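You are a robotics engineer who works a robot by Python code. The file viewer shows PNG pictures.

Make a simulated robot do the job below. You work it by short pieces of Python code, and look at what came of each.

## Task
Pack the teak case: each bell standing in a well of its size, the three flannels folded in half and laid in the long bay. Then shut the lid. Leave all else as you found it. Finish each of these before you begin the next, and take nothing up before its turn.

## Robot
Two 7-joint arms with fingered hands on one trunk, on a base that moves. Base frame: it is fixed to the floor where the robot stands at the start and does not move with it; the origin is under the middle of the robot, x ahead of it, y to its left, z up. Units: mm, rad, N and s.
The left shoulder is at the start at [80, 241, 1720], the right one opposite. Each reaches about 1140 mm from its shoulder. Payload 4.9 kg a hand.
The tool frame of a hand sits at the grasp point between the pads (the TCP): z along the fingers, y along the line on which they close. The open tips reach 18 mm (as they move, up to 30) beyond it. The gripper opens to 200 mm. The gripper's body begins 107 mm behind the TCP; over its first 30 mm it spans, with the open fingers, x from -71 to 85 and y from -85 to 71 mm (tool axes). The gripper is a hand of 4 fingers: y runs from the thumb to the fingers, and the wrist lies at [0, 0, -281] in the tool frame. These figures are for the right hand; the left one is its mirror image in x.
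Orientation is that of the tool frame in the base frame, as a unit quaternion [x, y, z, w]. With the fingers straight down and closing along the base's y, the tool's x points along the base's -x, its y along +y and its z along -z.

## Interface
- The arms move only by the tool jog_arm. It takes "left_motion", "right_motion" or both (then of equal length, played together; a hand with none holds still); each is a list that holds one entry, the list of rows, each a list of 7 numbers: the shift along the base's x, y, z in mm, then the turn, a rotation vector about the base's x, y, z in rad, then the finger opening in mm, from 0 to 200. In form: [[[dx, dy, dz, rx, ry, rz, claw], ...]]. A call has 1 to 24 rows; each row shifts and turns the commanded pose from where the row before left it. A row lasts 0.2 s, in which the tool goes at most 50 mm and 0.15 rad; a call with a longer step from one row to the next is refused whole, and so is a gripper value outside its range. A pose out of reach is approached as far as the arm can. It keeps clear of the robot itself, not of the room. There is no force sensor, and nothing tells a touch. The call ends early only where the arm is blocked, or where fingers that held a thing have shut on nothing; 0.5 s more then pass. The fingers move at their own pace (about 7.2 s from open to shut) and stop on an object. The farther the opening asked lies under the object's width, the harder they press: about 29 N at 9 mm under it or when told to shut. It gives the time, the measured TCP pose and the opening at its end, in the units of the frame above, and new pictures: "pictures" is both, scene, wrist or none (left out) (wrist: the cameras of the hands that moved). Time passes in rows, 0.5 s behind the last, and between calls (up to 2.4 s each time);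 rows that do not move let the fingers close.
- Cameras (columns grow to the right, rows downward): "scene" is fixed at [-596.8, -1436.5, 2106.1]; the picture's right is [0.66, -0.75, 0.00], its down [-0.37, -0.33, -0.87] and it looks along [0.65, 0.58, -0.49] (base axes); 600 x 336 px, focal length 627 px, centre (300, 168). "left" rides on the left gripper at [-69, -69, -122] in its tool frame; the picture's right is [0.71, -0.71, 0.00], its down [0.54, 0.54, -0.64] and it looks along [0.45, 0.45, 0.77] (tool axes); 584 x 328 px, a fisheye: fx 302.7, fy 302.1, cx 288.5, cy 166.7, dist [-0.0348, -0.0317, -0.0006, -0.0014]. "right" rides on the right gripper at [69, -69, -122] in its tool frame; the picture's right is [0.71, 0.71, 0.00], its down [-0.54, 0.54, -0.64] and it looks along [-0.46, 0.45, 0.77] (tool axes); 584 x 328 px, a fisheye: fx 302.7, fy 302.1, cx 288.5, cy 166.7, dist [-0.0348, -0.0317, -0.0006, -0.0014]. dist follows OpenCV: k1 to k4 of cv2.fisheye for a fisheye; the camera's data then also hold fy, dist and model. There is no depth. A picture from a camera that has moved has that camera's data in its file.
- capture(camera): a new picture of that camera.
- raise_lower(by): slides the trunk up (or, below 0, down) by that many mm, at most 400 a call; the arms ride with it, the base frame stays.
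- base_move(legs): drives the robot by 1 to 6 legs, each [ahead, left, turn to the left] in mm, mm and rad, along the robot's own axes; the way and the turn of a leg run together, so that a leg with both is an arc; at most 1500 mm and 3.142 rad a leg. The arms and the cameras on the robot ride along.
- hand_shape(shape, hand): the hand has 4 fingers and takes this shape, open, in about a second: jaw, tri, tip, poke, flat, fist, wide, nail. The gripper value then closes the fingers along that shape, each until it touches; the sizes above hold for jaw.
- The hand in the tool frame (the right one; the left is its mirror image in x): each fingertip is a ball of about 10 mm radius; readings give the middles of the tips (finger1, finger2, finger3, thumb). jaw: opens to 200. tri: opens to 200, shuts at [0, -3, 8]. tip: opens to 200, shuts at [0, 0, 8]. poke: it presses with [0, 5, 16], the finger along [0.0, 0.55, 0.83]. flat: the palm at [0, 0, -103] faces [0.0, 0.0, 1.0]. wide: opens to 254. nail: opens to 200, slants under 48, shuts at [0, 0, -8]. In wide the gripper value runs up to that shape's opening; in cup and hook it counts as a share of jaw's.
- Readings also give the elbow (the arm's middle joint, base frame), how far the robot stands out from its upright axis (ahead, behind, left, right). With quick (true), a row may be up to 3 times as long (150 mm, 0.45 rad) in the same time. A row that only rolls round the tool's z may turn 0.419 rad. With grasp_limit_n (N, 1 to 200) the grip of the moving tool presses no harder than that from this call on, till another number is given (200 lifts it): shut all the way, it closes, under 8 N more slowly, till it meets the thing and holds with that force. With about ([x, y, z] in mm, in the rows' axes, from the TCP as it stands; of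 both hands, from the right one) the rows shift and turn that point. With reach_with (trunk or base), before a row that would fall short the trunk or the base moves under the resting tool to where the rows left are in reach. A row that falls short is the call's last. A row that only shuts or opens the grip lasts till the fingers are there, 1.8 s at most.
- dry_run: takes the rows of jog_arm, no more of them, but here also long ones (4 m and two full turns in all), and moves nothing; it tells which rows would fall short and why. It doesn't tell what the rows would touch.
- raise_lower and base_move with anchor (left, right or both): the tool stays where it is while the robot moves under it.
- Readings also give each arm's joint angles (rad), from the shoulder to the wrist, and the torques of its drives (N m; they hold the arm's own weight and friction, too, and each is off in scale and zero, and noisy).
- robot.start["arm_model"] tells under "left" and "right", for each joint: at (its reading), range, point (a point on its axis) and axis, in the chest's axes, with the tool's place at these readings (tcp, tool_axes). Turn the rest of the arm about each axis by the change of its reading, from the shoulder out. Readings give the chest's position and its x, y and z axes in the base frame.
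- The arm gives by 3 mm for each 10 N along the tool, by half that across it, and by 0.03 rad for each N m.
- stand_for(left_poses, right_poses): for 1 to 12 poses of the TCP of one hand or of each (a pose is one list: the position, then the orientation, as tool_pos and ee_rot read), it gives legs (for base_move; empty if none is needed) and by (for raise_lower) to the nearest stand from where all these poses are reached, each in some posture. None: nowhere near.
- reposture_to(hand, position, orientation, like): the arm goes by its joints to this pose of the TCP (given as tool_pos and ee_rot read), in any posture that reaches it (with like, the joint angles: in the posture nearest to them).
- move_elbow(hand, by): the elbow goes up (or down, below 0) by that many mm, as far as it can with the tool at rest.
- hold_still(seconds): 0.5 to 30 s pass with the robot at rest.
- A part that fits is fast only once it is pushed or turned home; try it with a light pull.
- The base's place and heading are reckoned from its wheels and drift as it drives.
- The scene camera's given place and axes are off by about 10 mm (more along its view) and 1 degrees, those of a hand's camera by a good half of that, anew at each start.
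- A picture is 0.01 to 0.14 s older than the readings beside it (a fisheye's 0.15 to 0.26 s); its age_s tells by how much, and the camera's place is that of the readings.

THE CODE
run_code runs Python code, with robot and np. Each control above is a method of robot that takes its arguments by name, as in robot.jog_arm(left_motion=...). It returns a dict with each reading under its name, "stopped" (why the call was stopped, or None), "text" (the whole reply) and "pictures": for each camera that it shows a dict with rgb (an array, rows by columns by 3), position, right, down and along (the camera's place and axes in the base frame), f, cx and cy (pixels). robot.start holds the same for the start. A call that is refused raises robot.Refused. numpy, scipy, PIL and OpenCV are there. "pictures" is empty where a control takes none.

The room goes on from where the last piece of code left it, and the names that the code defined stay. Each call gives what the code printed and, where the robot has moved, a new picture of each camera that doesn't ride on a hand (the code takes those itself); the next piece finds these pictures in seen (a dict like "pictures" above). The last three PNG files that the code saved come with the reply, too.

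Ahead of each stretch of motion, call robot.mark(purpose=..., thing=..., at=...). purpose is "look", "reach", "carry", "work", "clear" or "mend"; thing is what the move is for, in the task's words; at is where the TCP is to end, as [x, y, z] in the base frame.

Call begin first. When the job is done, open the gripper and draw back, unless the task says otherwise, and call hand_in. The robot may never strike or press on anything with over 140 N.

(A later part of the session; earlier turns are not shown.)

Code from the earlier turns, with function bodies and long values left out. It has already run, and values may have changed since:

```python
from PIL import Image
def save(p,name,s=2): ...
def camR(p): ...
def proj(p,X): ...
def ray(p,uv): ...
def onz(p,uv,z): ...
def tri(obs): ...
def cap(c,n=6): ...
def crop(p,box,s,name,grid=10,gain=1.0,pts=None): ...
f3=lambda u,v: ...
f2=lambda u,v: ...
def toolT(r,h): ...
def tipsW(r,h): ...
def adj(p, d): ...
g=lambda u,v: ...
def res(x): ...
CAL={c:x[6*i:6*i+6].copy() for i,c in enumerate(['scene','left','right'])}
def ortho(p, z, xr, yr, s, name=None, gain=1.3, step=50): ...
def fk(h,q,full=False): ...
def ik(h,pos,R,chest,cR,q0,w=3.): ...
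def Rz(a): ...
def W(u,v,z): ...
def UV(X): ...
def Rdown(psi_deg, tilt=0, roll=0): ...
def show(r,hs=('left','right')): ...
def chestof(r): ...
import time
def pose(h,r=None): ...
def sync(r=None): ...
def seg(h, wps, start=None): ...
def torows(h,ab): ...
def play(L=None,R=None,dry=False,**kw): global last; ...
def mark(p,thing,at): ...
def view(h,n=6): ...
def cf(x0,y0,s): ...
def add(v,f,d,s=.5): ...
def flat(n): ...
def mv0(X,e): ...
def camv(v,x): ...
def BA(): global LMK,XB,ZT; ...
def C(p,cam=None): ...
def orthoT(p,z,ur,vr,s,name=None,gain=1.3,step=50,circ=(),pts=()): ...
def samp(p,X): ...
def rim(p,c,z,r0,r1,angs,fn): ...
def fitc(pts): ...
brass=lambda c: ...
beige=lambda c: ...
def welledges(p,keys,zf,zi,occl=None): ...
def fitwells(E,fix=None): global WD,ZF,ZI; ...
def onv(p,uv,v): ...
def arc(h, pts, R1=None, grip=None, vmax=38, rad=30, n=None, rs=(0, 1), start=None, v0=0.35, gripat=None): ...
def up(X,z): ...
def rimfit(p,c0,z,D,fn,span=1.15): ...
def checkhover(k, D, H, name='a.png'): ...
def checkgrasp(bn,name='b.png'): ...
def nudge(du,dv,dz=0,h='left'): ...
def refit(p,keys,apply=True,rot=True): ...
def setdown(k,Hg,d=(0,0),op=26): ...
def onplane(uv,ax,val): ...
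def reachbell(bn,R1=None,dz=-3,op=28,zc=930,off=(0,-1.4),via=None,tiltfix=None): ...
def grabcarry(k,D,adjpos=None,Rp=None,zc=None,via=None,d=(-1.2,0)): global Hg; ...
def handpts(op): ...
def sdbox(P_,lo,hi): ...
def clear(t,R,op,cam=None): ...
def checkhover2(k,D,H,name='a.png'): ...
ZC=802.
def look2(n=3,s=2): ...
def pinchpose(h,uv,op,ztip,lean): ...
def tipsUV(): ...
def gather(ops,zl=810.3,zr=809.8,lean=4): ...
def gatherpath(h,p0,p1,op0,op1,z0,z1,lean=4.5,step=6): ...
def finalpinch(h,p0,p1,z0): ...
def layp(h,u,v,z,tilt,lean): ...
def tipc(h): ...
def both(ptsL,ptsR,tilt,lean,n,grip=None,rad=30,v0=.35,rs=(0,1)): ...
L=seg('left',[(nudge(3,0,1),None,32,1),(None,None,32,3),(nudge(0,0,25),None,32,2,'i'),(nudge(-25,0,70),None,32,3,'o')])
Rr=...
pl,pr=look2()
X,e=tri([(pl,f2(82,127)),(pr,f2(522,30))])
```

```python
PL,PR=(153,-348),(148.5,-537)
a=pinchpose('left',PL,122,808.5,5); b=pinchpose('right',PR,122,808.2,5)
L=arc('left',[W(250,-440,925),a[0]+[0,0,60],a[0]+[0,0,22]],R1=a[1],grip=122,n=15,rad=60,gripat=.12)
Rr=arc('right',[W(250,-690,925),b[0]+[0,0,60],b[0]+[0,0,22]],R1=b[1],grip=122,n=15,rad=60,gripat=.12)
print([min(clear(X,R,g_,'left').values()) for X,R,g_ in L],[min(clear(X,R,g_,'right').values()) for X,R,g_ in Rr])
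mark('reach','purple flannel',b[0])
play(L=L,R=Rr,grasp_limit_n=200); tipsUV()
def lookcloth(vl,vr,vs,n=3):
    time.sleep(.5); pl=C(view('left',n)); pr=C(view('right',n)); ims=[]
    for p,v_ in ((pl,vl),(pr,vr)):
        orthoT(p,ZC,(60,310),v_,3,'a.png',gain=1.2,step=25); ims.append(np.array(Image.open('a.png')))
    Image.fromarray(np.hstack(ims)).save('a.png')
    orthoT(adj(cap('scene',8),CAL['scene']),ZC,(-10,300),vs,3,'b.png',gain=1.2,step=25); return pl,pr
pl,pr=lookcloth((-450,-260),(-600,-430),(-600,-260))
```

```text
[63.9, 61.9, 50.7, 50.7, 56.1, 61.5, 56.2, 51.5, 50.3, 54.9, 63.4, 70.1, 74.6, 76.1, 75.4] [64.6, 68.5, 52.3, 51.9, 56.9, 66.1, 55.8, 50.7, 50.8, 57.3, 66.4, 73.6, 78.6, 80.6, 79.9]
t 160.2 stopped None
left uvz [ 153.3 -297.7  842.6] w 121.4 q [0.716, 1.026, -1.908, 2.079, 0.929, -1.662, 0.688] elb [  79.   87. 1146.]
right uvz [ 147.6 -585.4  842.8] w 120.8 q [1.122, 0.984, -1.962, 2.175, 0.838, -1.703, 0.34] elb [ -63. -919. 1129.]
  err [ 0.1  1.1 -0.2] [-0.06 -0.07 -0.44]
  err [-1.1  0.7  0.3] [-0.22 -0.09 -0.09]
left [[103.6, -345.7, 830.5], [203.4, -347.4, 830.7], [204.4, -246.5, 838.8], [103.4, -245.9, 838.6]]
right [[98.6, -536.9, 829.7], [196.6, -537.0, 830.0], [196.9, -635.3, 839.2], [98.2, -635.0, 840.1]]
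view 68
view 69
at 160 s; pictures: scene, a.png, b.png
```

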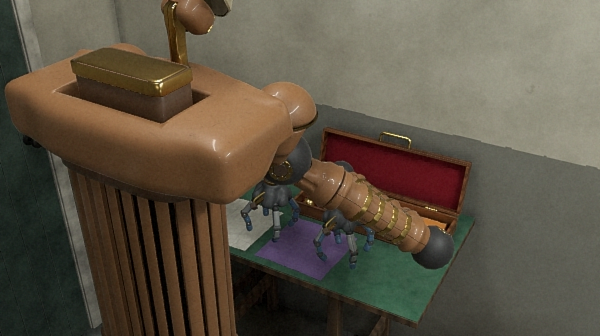

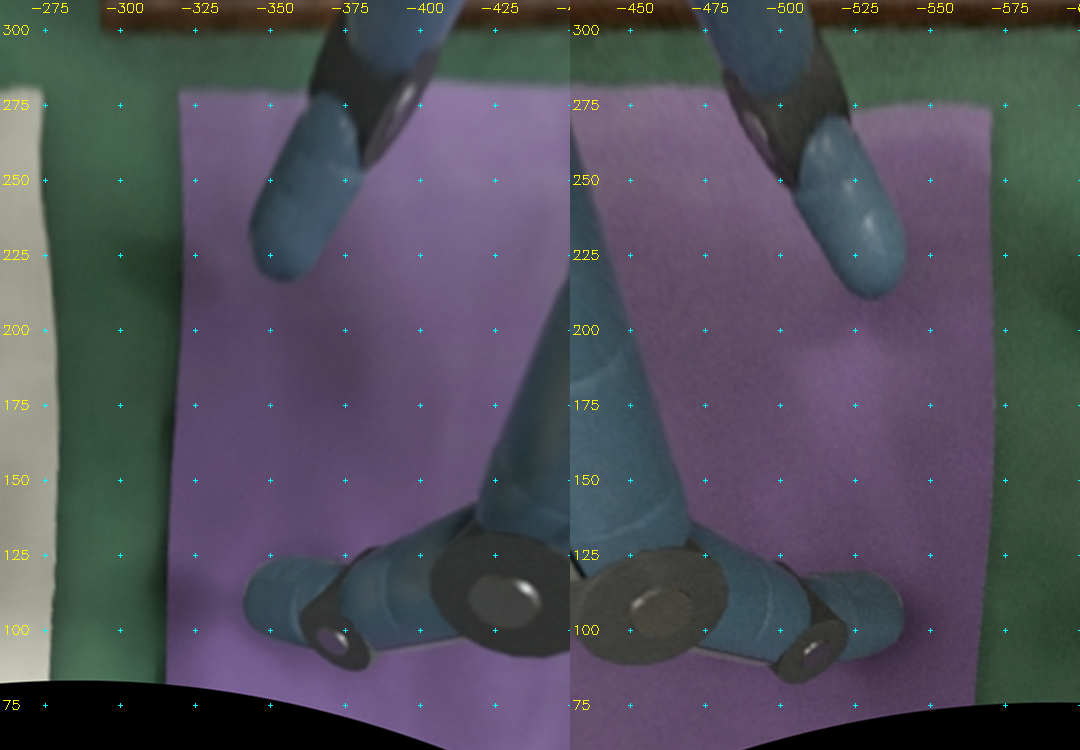

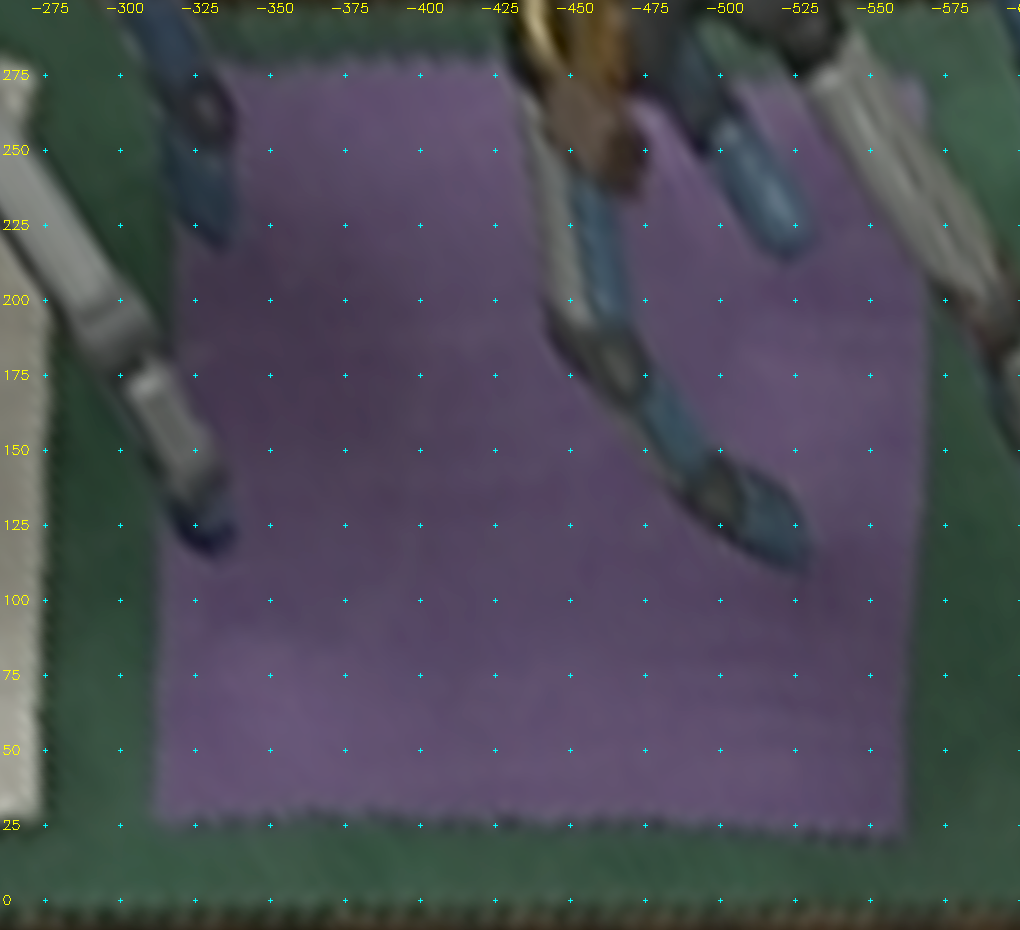

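```python
PL,PR=(153.4,-349),(149.3,-536)
a=pinchpose('left',PL,122,808.5,5); b=pinchpose('right',PR,122,808,5)
L=seg('left',[(a[0],None,None,3,'o')])+gatherpath('left',PL,(153.4,-351),122,44,808.5,804.8,5)
Rr=seg('right',[(b[0],None,None,3,'o')])+gatherpath('right',PR,(149.3,-534),122,44,808,804.4,5)
mark('work','purple flannel',Rr[-1][0])
play(L=L,R=Rr); tipsUV(); time.sleep(.6)
pl,pr=lookcloth((-450,-280),(-600,-430),(-600,-260))
```

```text
t 164.0 stopped None
left uvz [ 154.4 -326.   818.3] w 42.6 q [0.642, 0.988, -1.906, 2.002, 0.897, -1.635, 0.7] elb [  86.   59. 1133.]
right uvz [ 147.7 -555.   816.4] w 42.6 q [1.063, 0.932, -1.983, 2.119, 0.785, -1.688, 0.368] elb [ -51. -895. 1111.]
  err [0.3 3.3 3.6] [-0.05 -0.08 -0.29]
  err [-1.7  0.5  2.1] [-0.25 -0.2   0.03]
left [[136.9, -344.6, 811.3], [171.6, -343.1, 811.5], [175.7, -304.9, 811.7], [132.5, -302.9, 812.6]]
right [[131.6, -538.9, 810.7], [164.4, -539.2, 811.8], [166.4, -574.4, 811.7], [128.2, -575.0, 811.8]]
view 70
view 71
at 165 s; pictures: scene, a.png, b.png
```

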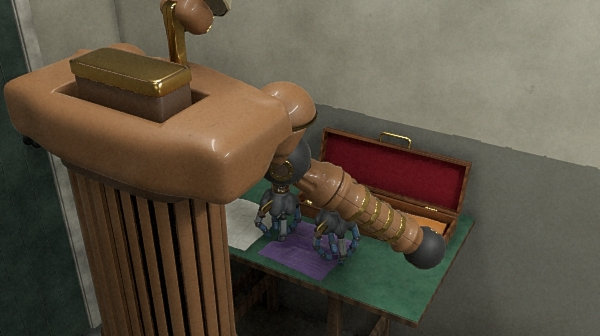

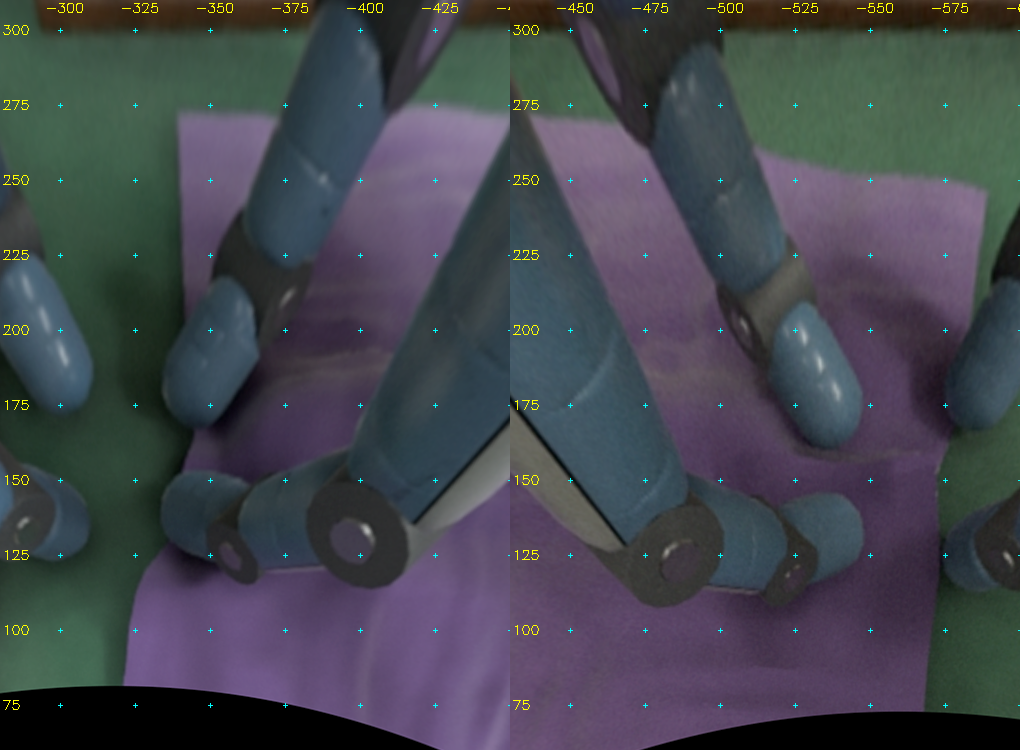

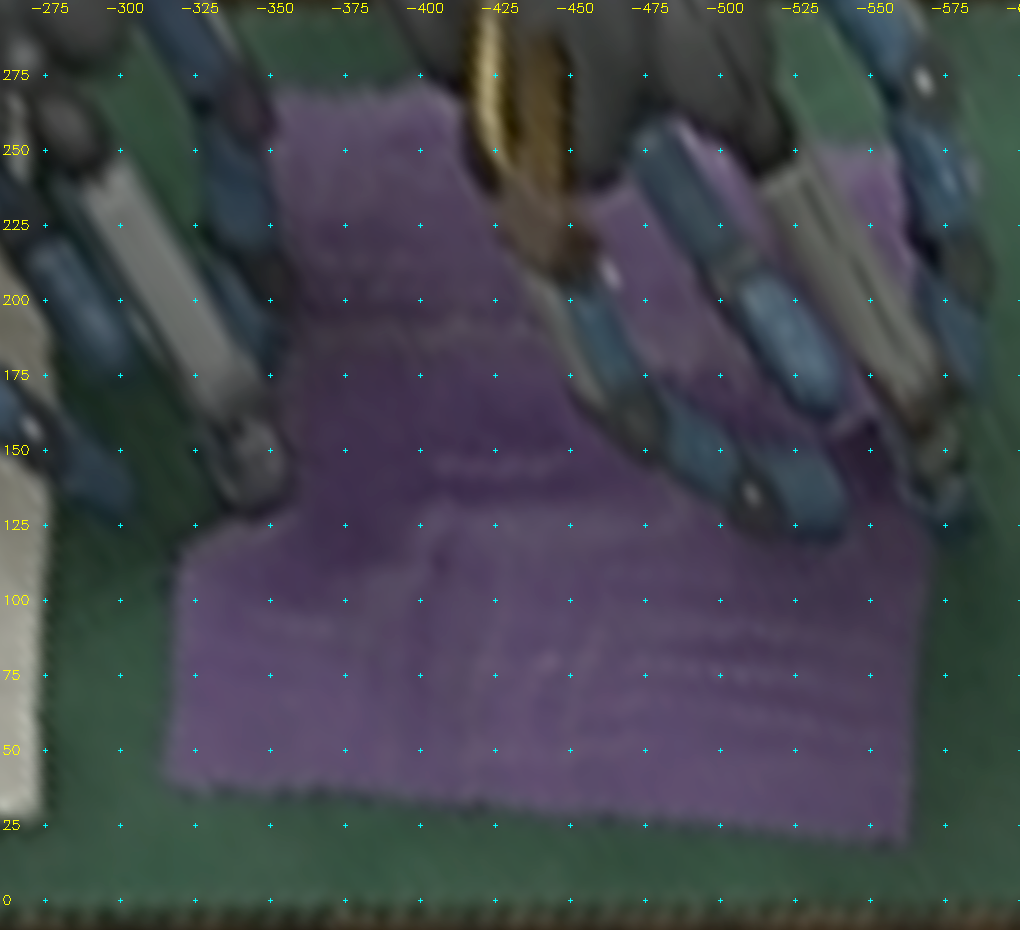

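```python
crop(pl,(0,0,584,328),2,'a.png',gain=1.6); crop(pr,(0,0,584,328),2,'b.png',gain=1.6)
crop(cap('scene',10),(245,200,375,290),9,'c.png',gain=1.5,grid=0)
```

```text
at 165 s; pictures: a.png, b.png, c.png
```

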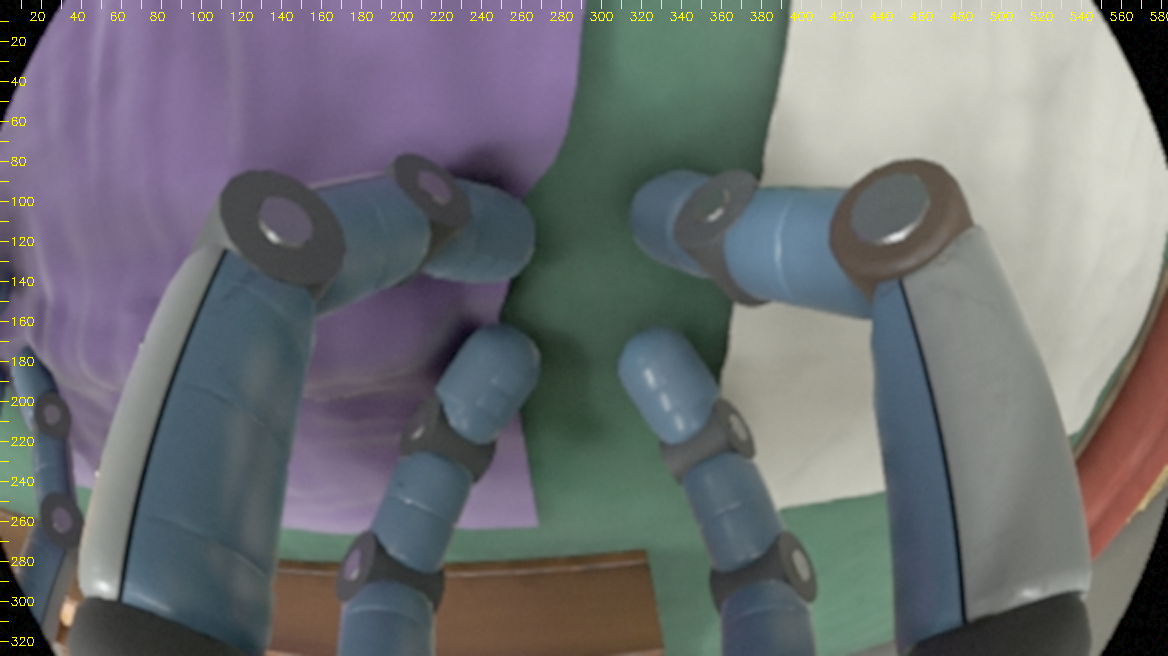

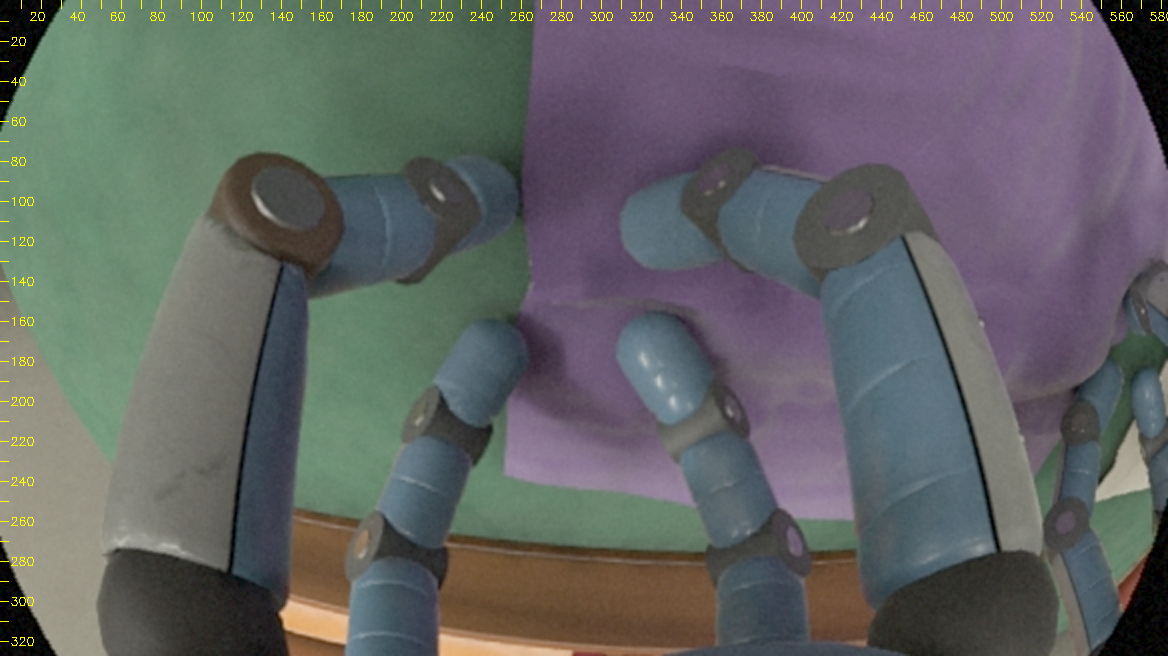

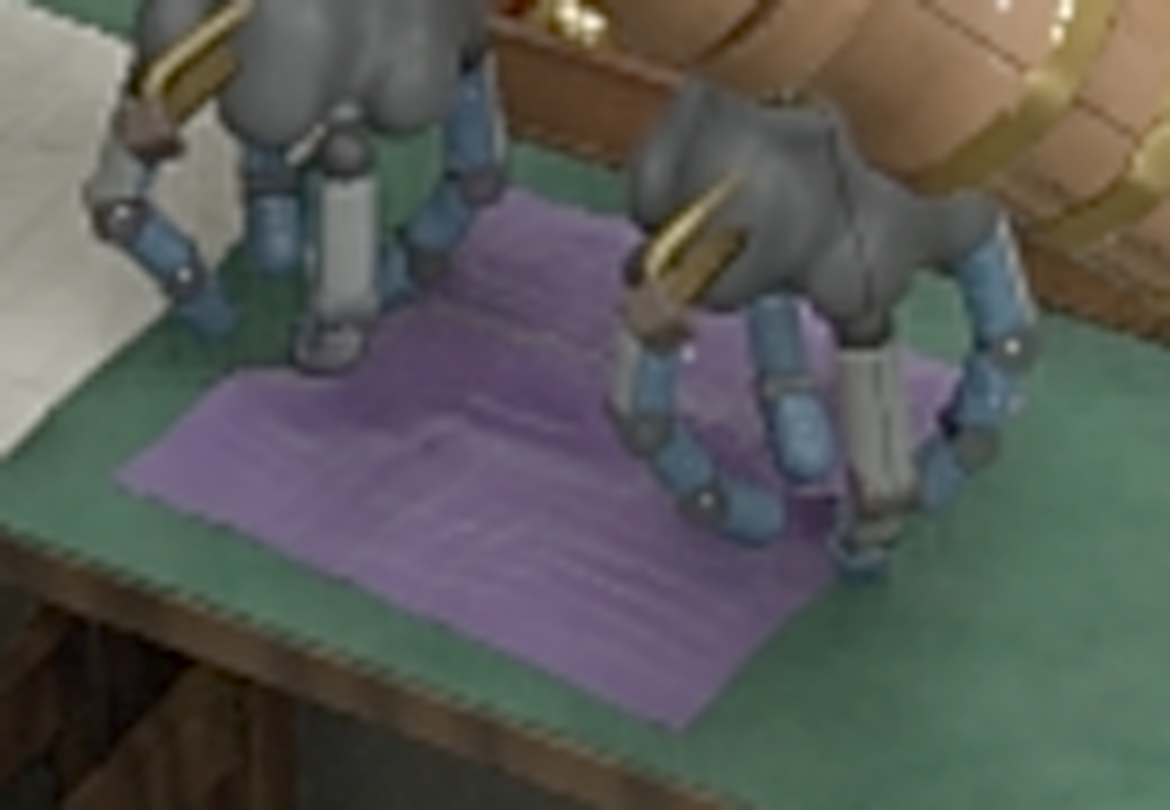

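```python
PL,PR=(153.5,-388),(144.5,-505)
a=pinchpose('left',PL,122,808.8,3); b=pinchpose('right',PR,122,808.3,3)
L=seg('left',[(nudge(0,0,24),None,None,2),(a[0]+[0,0,26],a[1],122,6,'io')]); Rr=seg('right',[(nudge(0,0,24,'right'),None,None,2),(b[0]+[0,0,26],b[1],122,6,'io')])
mark('mend','purple flannel',b[0])
play(L=L,R=Rr); tipsUV()
pl,pr=lookcloth((-460,-290),(-600,-430),(-600,-260))
```

```text
t 167.2 stopped None
left uvz [ 154.4 -337.5  845.7] w 121.4 q [0.641, 0.993, -1.855, 2.044, 0.927, -1.663, 0.714] elb [  89.   58. 1136.]
right uvz [ 142.5 -554.5  844.7] w 121.1 q [1.094, 0.944, -1.946, 2.182, 0.836, -1.71, 0.365] elb [ -58. -905. 1116.]
  err [0.7 0.9 0.3] [ 0.12  0.   -0.08]
  err [-2.  -0.2 -0.2] [ 0.16  0.12 -0.06]
left [[104.5, -387.4, 835.2], [203.1, -386.7, 835.0], [204.8, -286.8, 839.3], [105.3, -287.6, 839.4]]
right [[92.6, -505.5, 833.9], [190.9, -505.1, 834.7], [192.2, -604.0, 839.2], [92.2, -605.0, 839.0]]
view 72
view 73
at 167 s; pictures: scene, a.png, b.png
```

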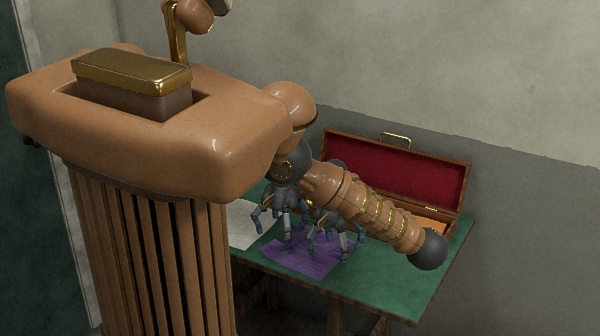

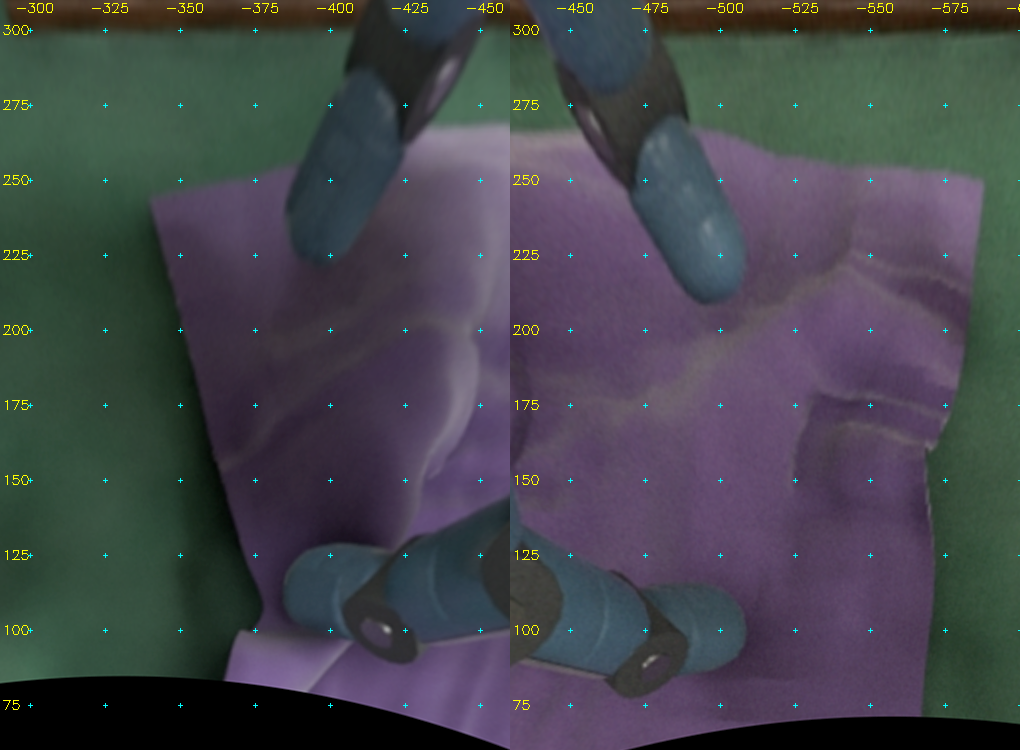

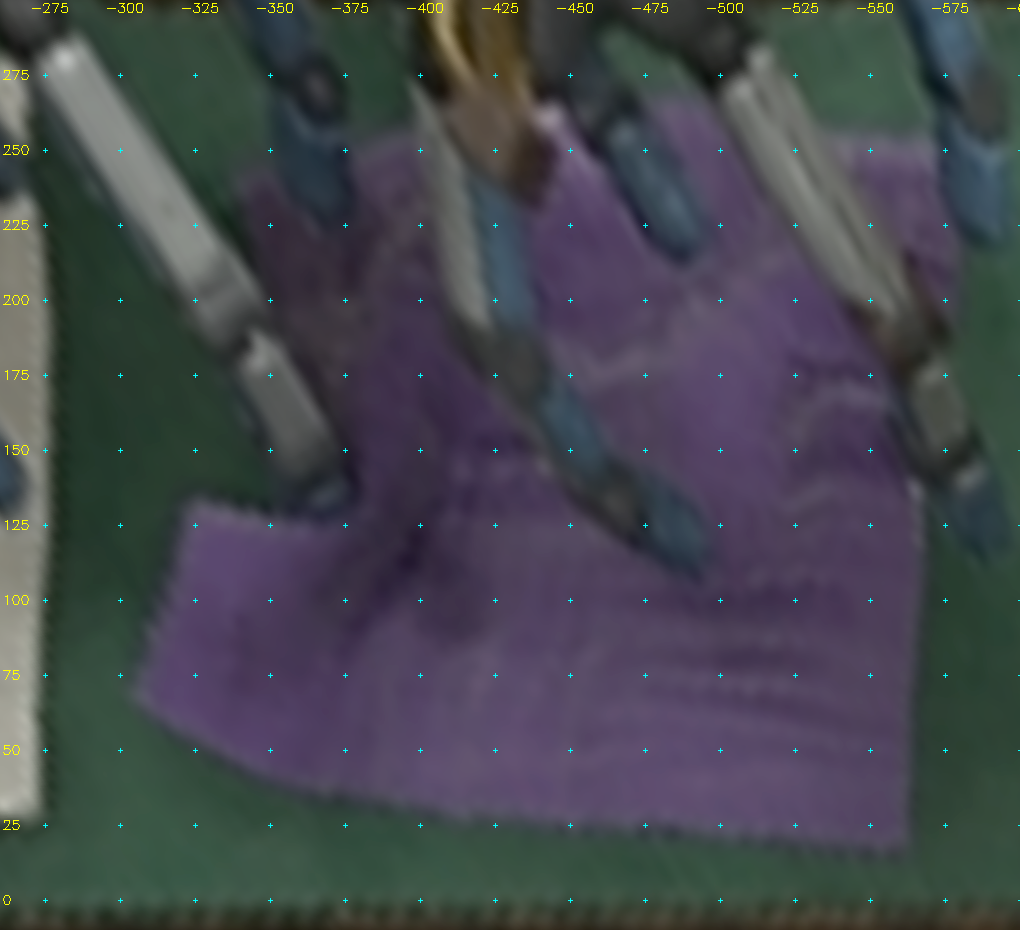

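```python
crop(pl,(0,0,400,260),4,'a.png',gain=1.7); crop(pr,(330,0,584,260),4,'b.png',gain=1.7)
crop(cap('scene',10),(245,200,375,290),9,'c.png',gain=1.5,grid=0)
```

```text
at 167 s; pictures: a.png, b.png, c.png
```

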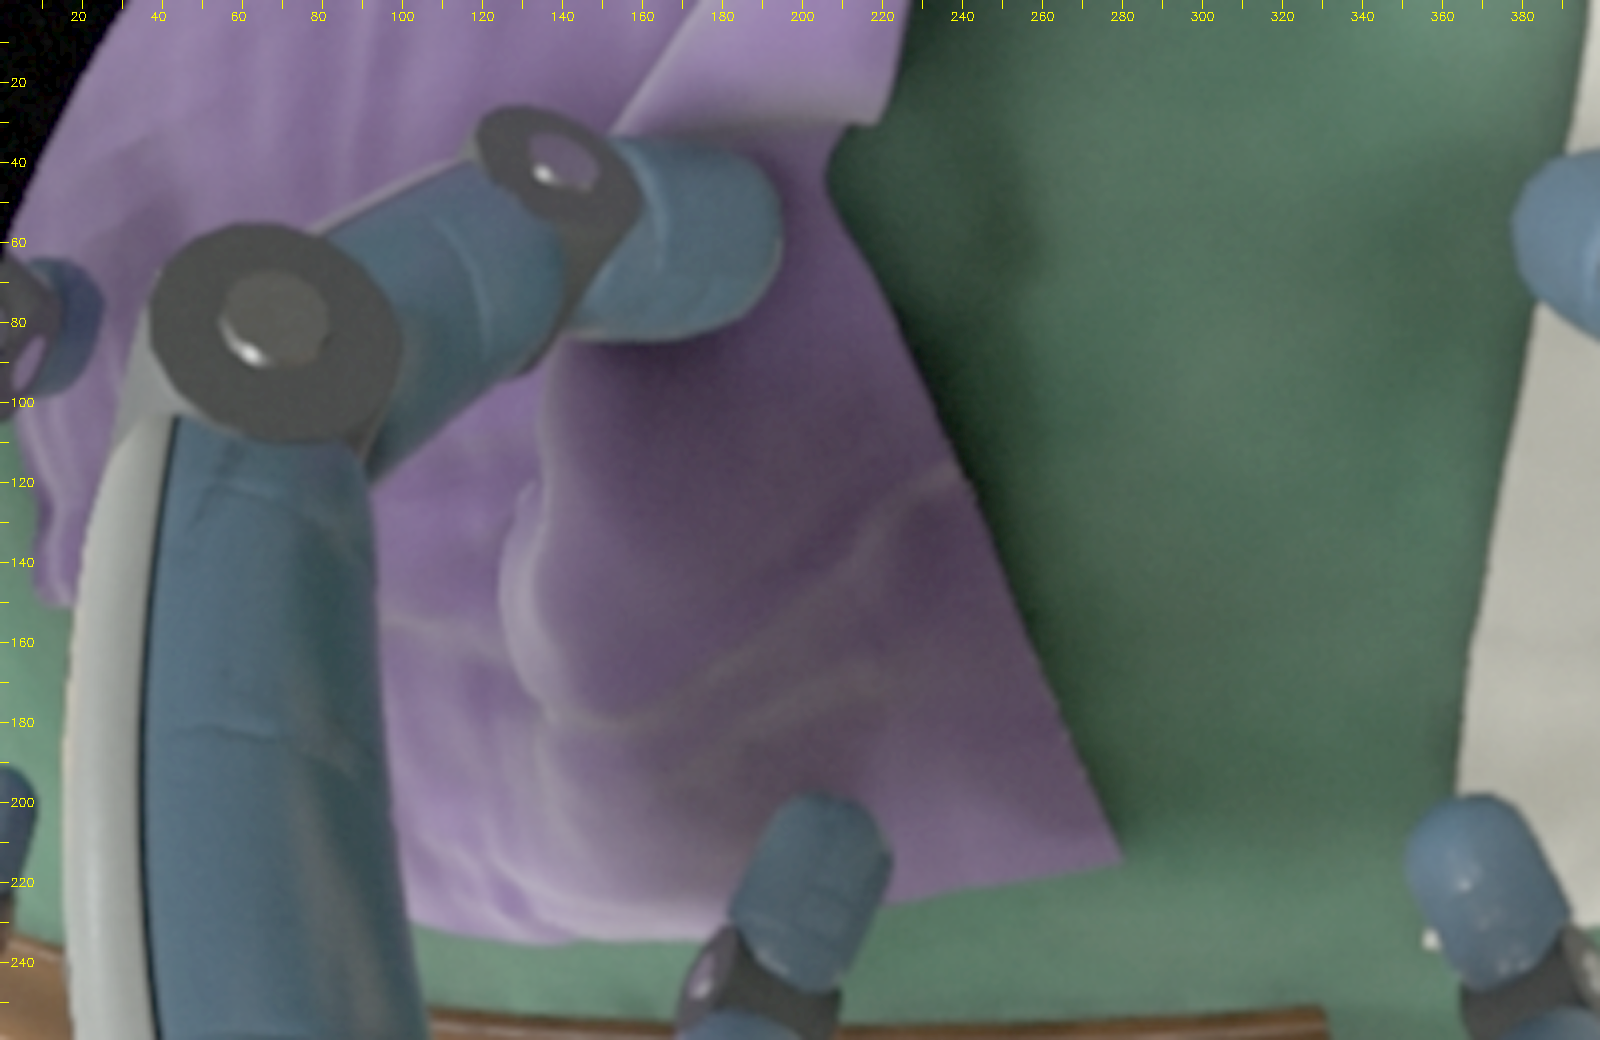

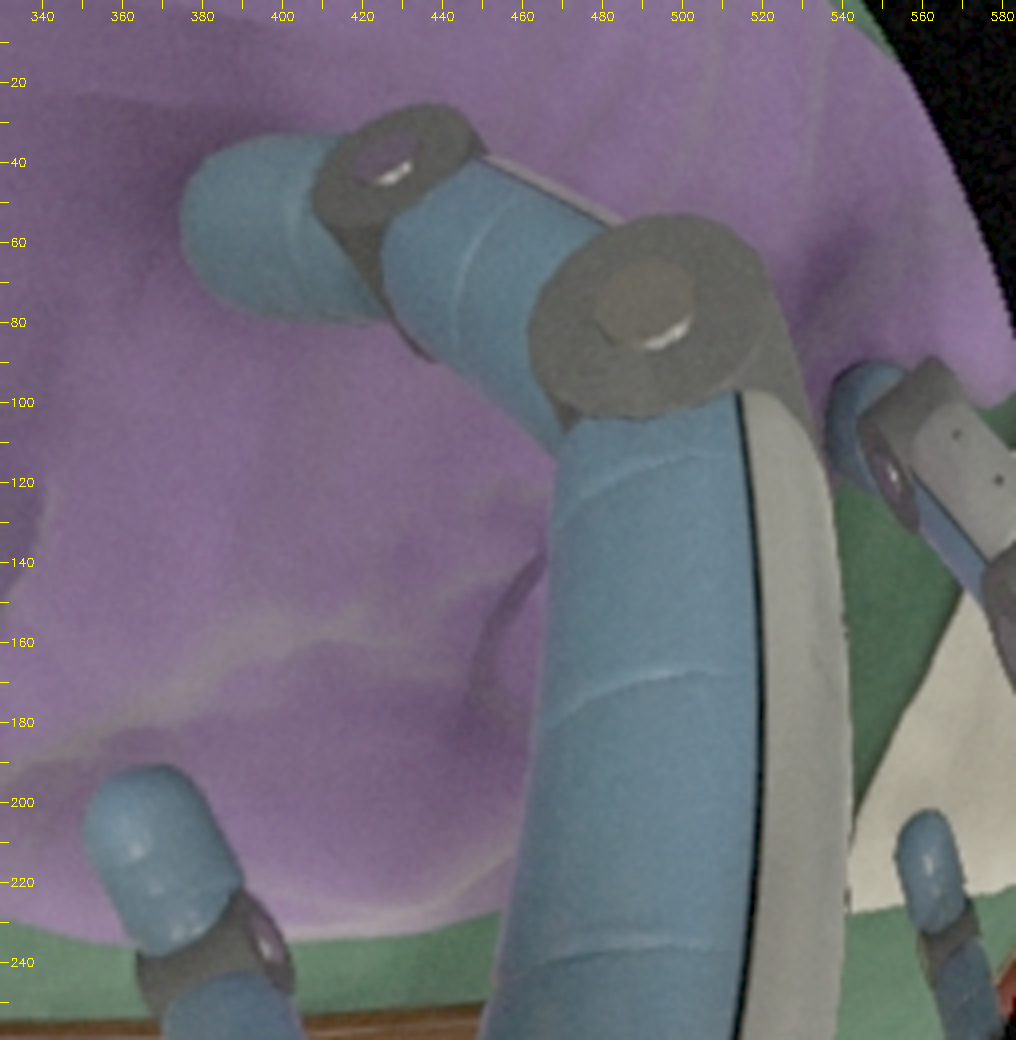

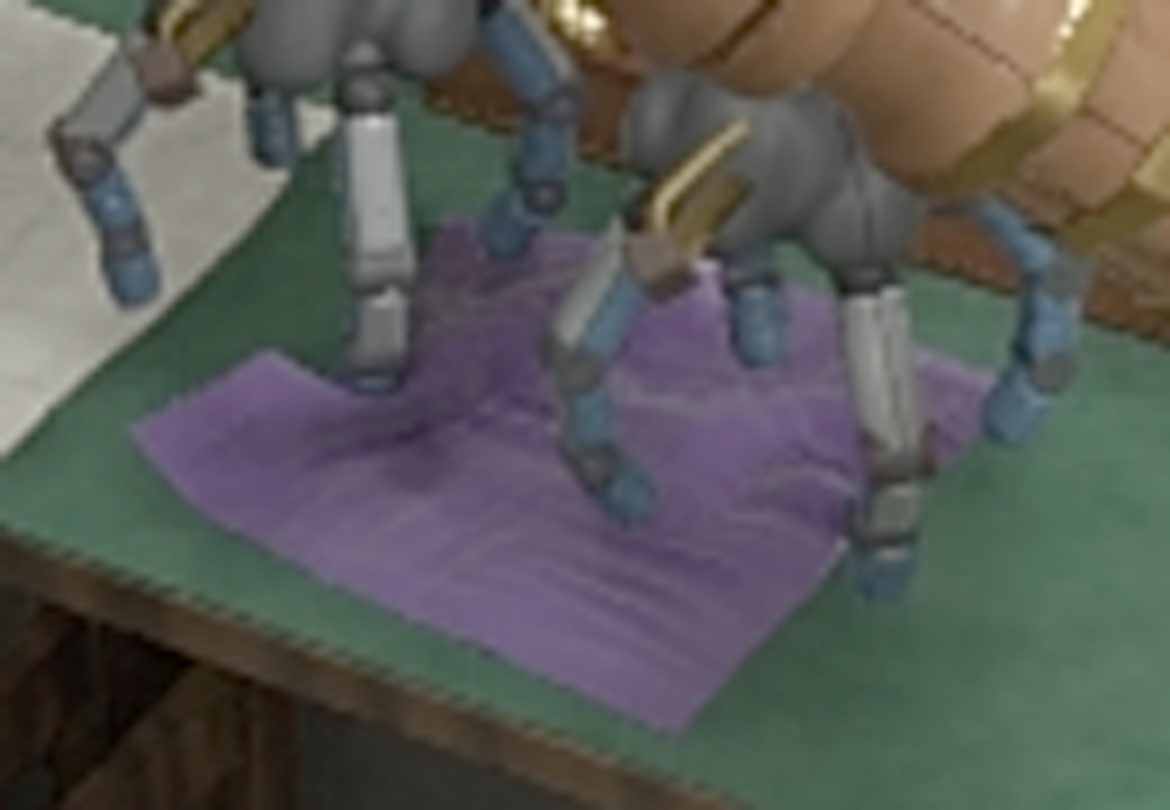

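```python
a=pinchpose('left',(154,-388),122,808.8,5.5); a2=pinchpose('left',(156,-340),122,808.8,5.5); b=pinchpose('right',(144.5,-505),122,808.3,3)
L=seg('left',[(a[0],a[1],None,4,'o'),(a2[0],None,None,7,'io')]); Rr=seg('right',[(b[0],None,None,4,'o')])
mark('mend','purple flannel',a2[0])
play(L=L,R=Rr); tipsUV()
pl,pr=lookcloth((-460,-290),(-600,-430),(-600,-260))
crop(cap('scene',10),(245,200,375,290),9,'c.png',gain=1.5,grid=0)
```

```text
t 169.9 stopped None
left uvz [ 156.6 -293.   824. ] w 121.8 q [0.738, 1.012, -1.937, 2.051, 0.899, -1.618, 0.654] elb [  71.   92. 1141.]
right uvz [ 143.  -553.9  821. ] w 122.4 q [1.108, 0.93, -1.983, 2.14, 0.81, -1.656, 0.332] elb [ -65. -904. 1110.]
  err [ 1.1 -2.   2.4] [-1.11 -0.33 -0.7 ]
  err [-1.6  0.5  2.1] [0.84 0.41 0.52]
left [[106.3, -342.1, 812.4], [206.8, -342.1, 812.5], [207.6, -242.7, 818.7], [108.1, -242.4, 818.7]]
right [[92.7, -506.3, 811.7], [192.9, -500.0, 810.3], [193.2, -602.9, 814.8], [93.3, -604.8, 814.7]]
view 74
view 75
at 170 s; pictures: scene, a.png, b.png, c.png
```

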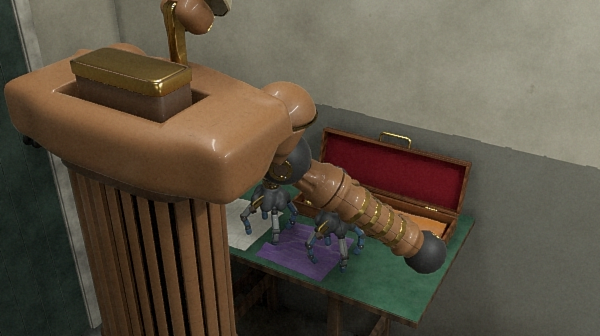

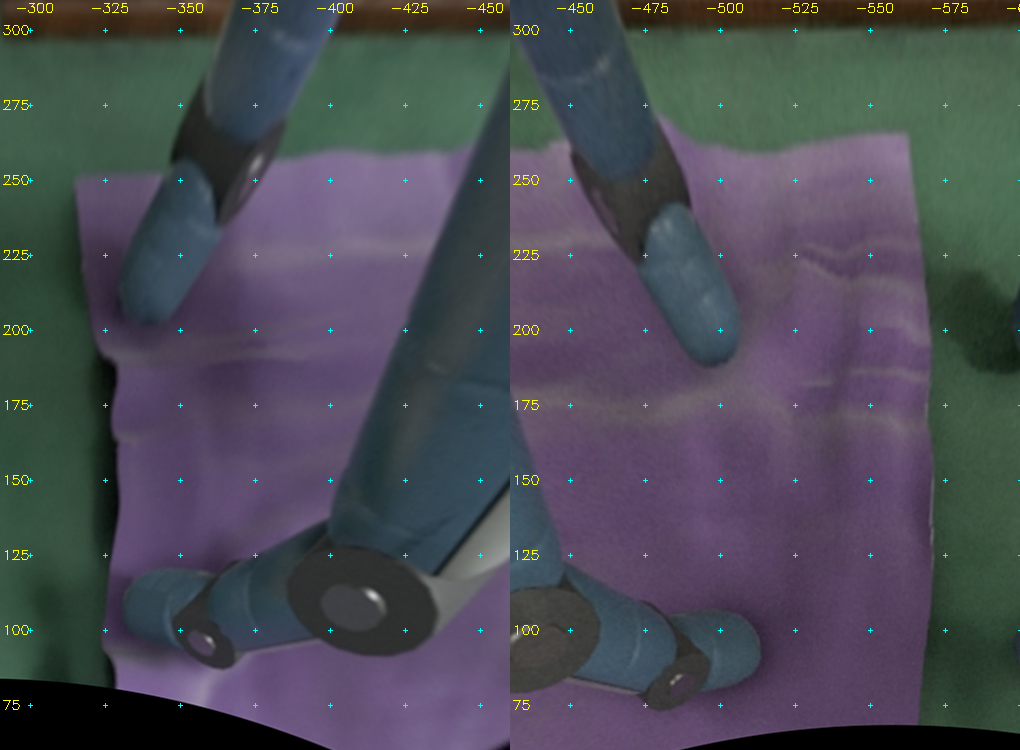

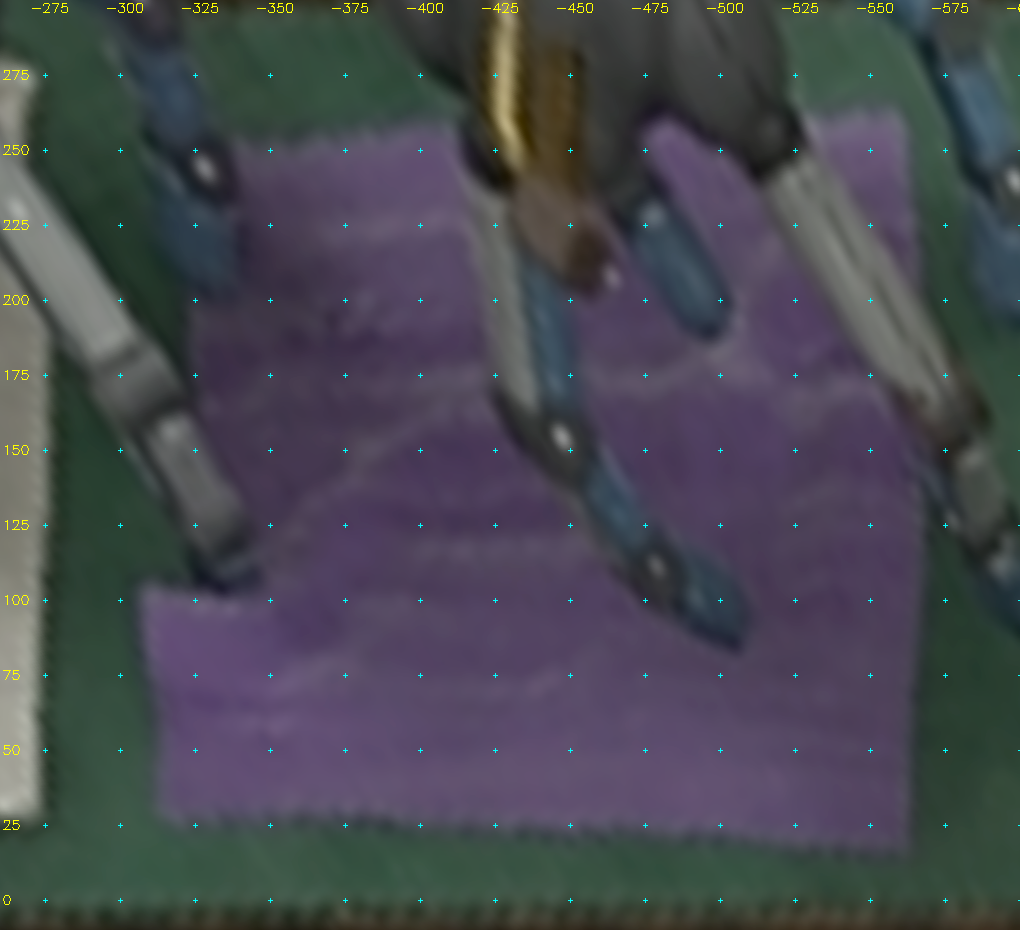

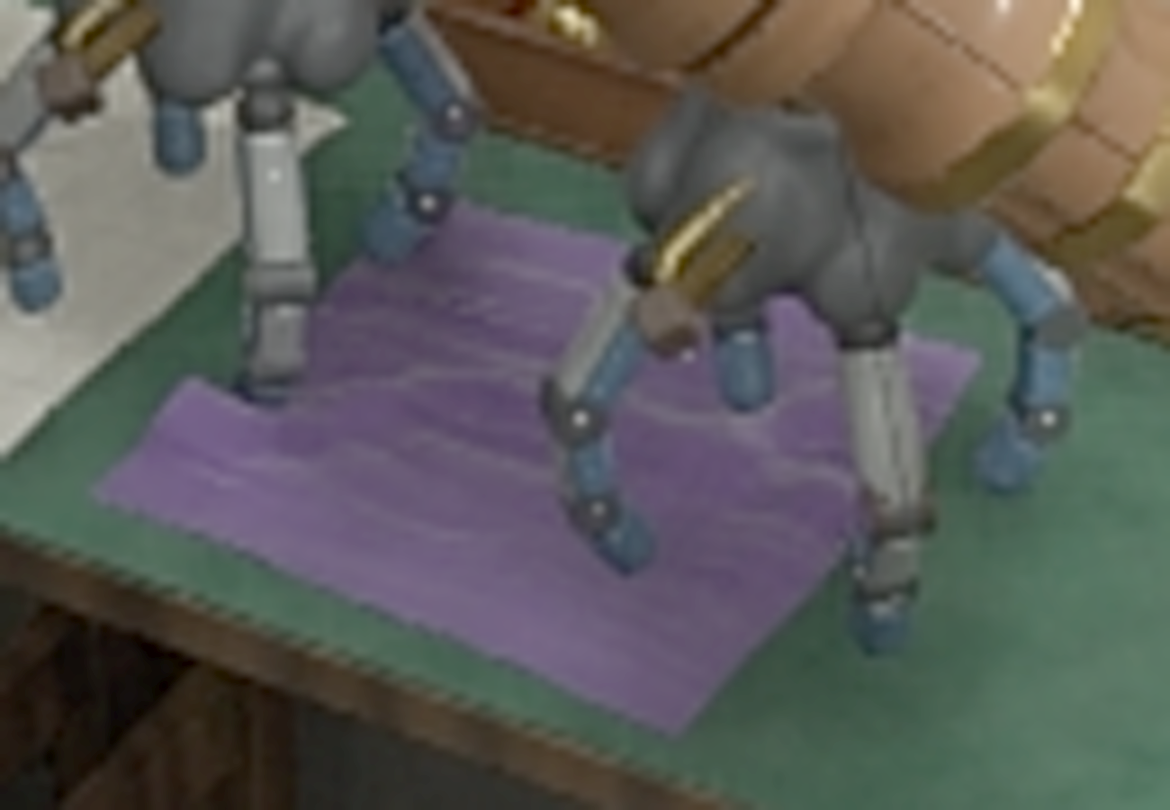

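```python
L=seg('left',[(nudge(25,-1,0),None,None,4,'io'),(nudge(25,-1,26),None,None,2)]); Rr=seg('right',[(nudge(6,0,0,'right'),None,None,4,'io'),(nudge(6,0,26,'right'),None,None,2)])
def tippose(h,uvz,op,tilt,lean,which='near'):
    # pose that puts the inner near (or far) fingertip's middle at uvz
    sg=1 if h=='left' else -1; R=Rdown(-45*sg,tilt,lean*sg); r_=10+op/2
    loc=np.array([-sg*r_,0,8.]) if which=='near' else np.array([0,r_,8.])
    return W(*uvz)-R@loc,R,op
a=tippose('left',(103,-350,835),84,13,5); b=tippose('right',(99,-533,835),84,13,5)
L+=seg('left',[(a[0],a[1],84,6,'io')],start=L[-1]); Rr+=seg('right',[(b[0],b[1],84,6,'io')],start=Rr[-1])
mark('mend','purple flannel',b[0])
play(L=L,R=Rr); tipsUV()
pl,pr=lookcloth((-460,-290),(-600,-430),(-600,-260))
crop(cap('scene',10),(245,200,375,290),9,'c.png',gain=1.5,grid=0)
```

```text
t 173.0 stopped None
left uvz [ 137.6 -313.3  855.1] w 85.1 q [0.686, 1.026, -2.005, 2.224, 0.668, -1.709, 0.881] elb [  83.   78. 1143.]
right uvz [ 131.5 -568.7  854.1] w 83.8 q [1.197, 0.979, -2.114, 2.344, 0.55, -1.66, 0.463] elb [ -90. -929. 1123.]
  err [1.1 1.  0.9] [-0.06  0.07  0.04]
  err [-0.8  0.1 -0.1] [ 0.33  0.04 -0.19]
left [[105.0, -348.6, 835.9], [176.3, -349.4, 852.0], [174.1, -277.2, 858.4], [102.3, -275.9, 841.6]]
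right [[98.7, -533.0, 834.1], [169.8, -532.6, 851.2], [167.0, -605.4, 857.2], [96.8, -605.8, 841.6]]
view 76
view 77
at 173 s; pictures: scene, a.png, b.png, c.png
```

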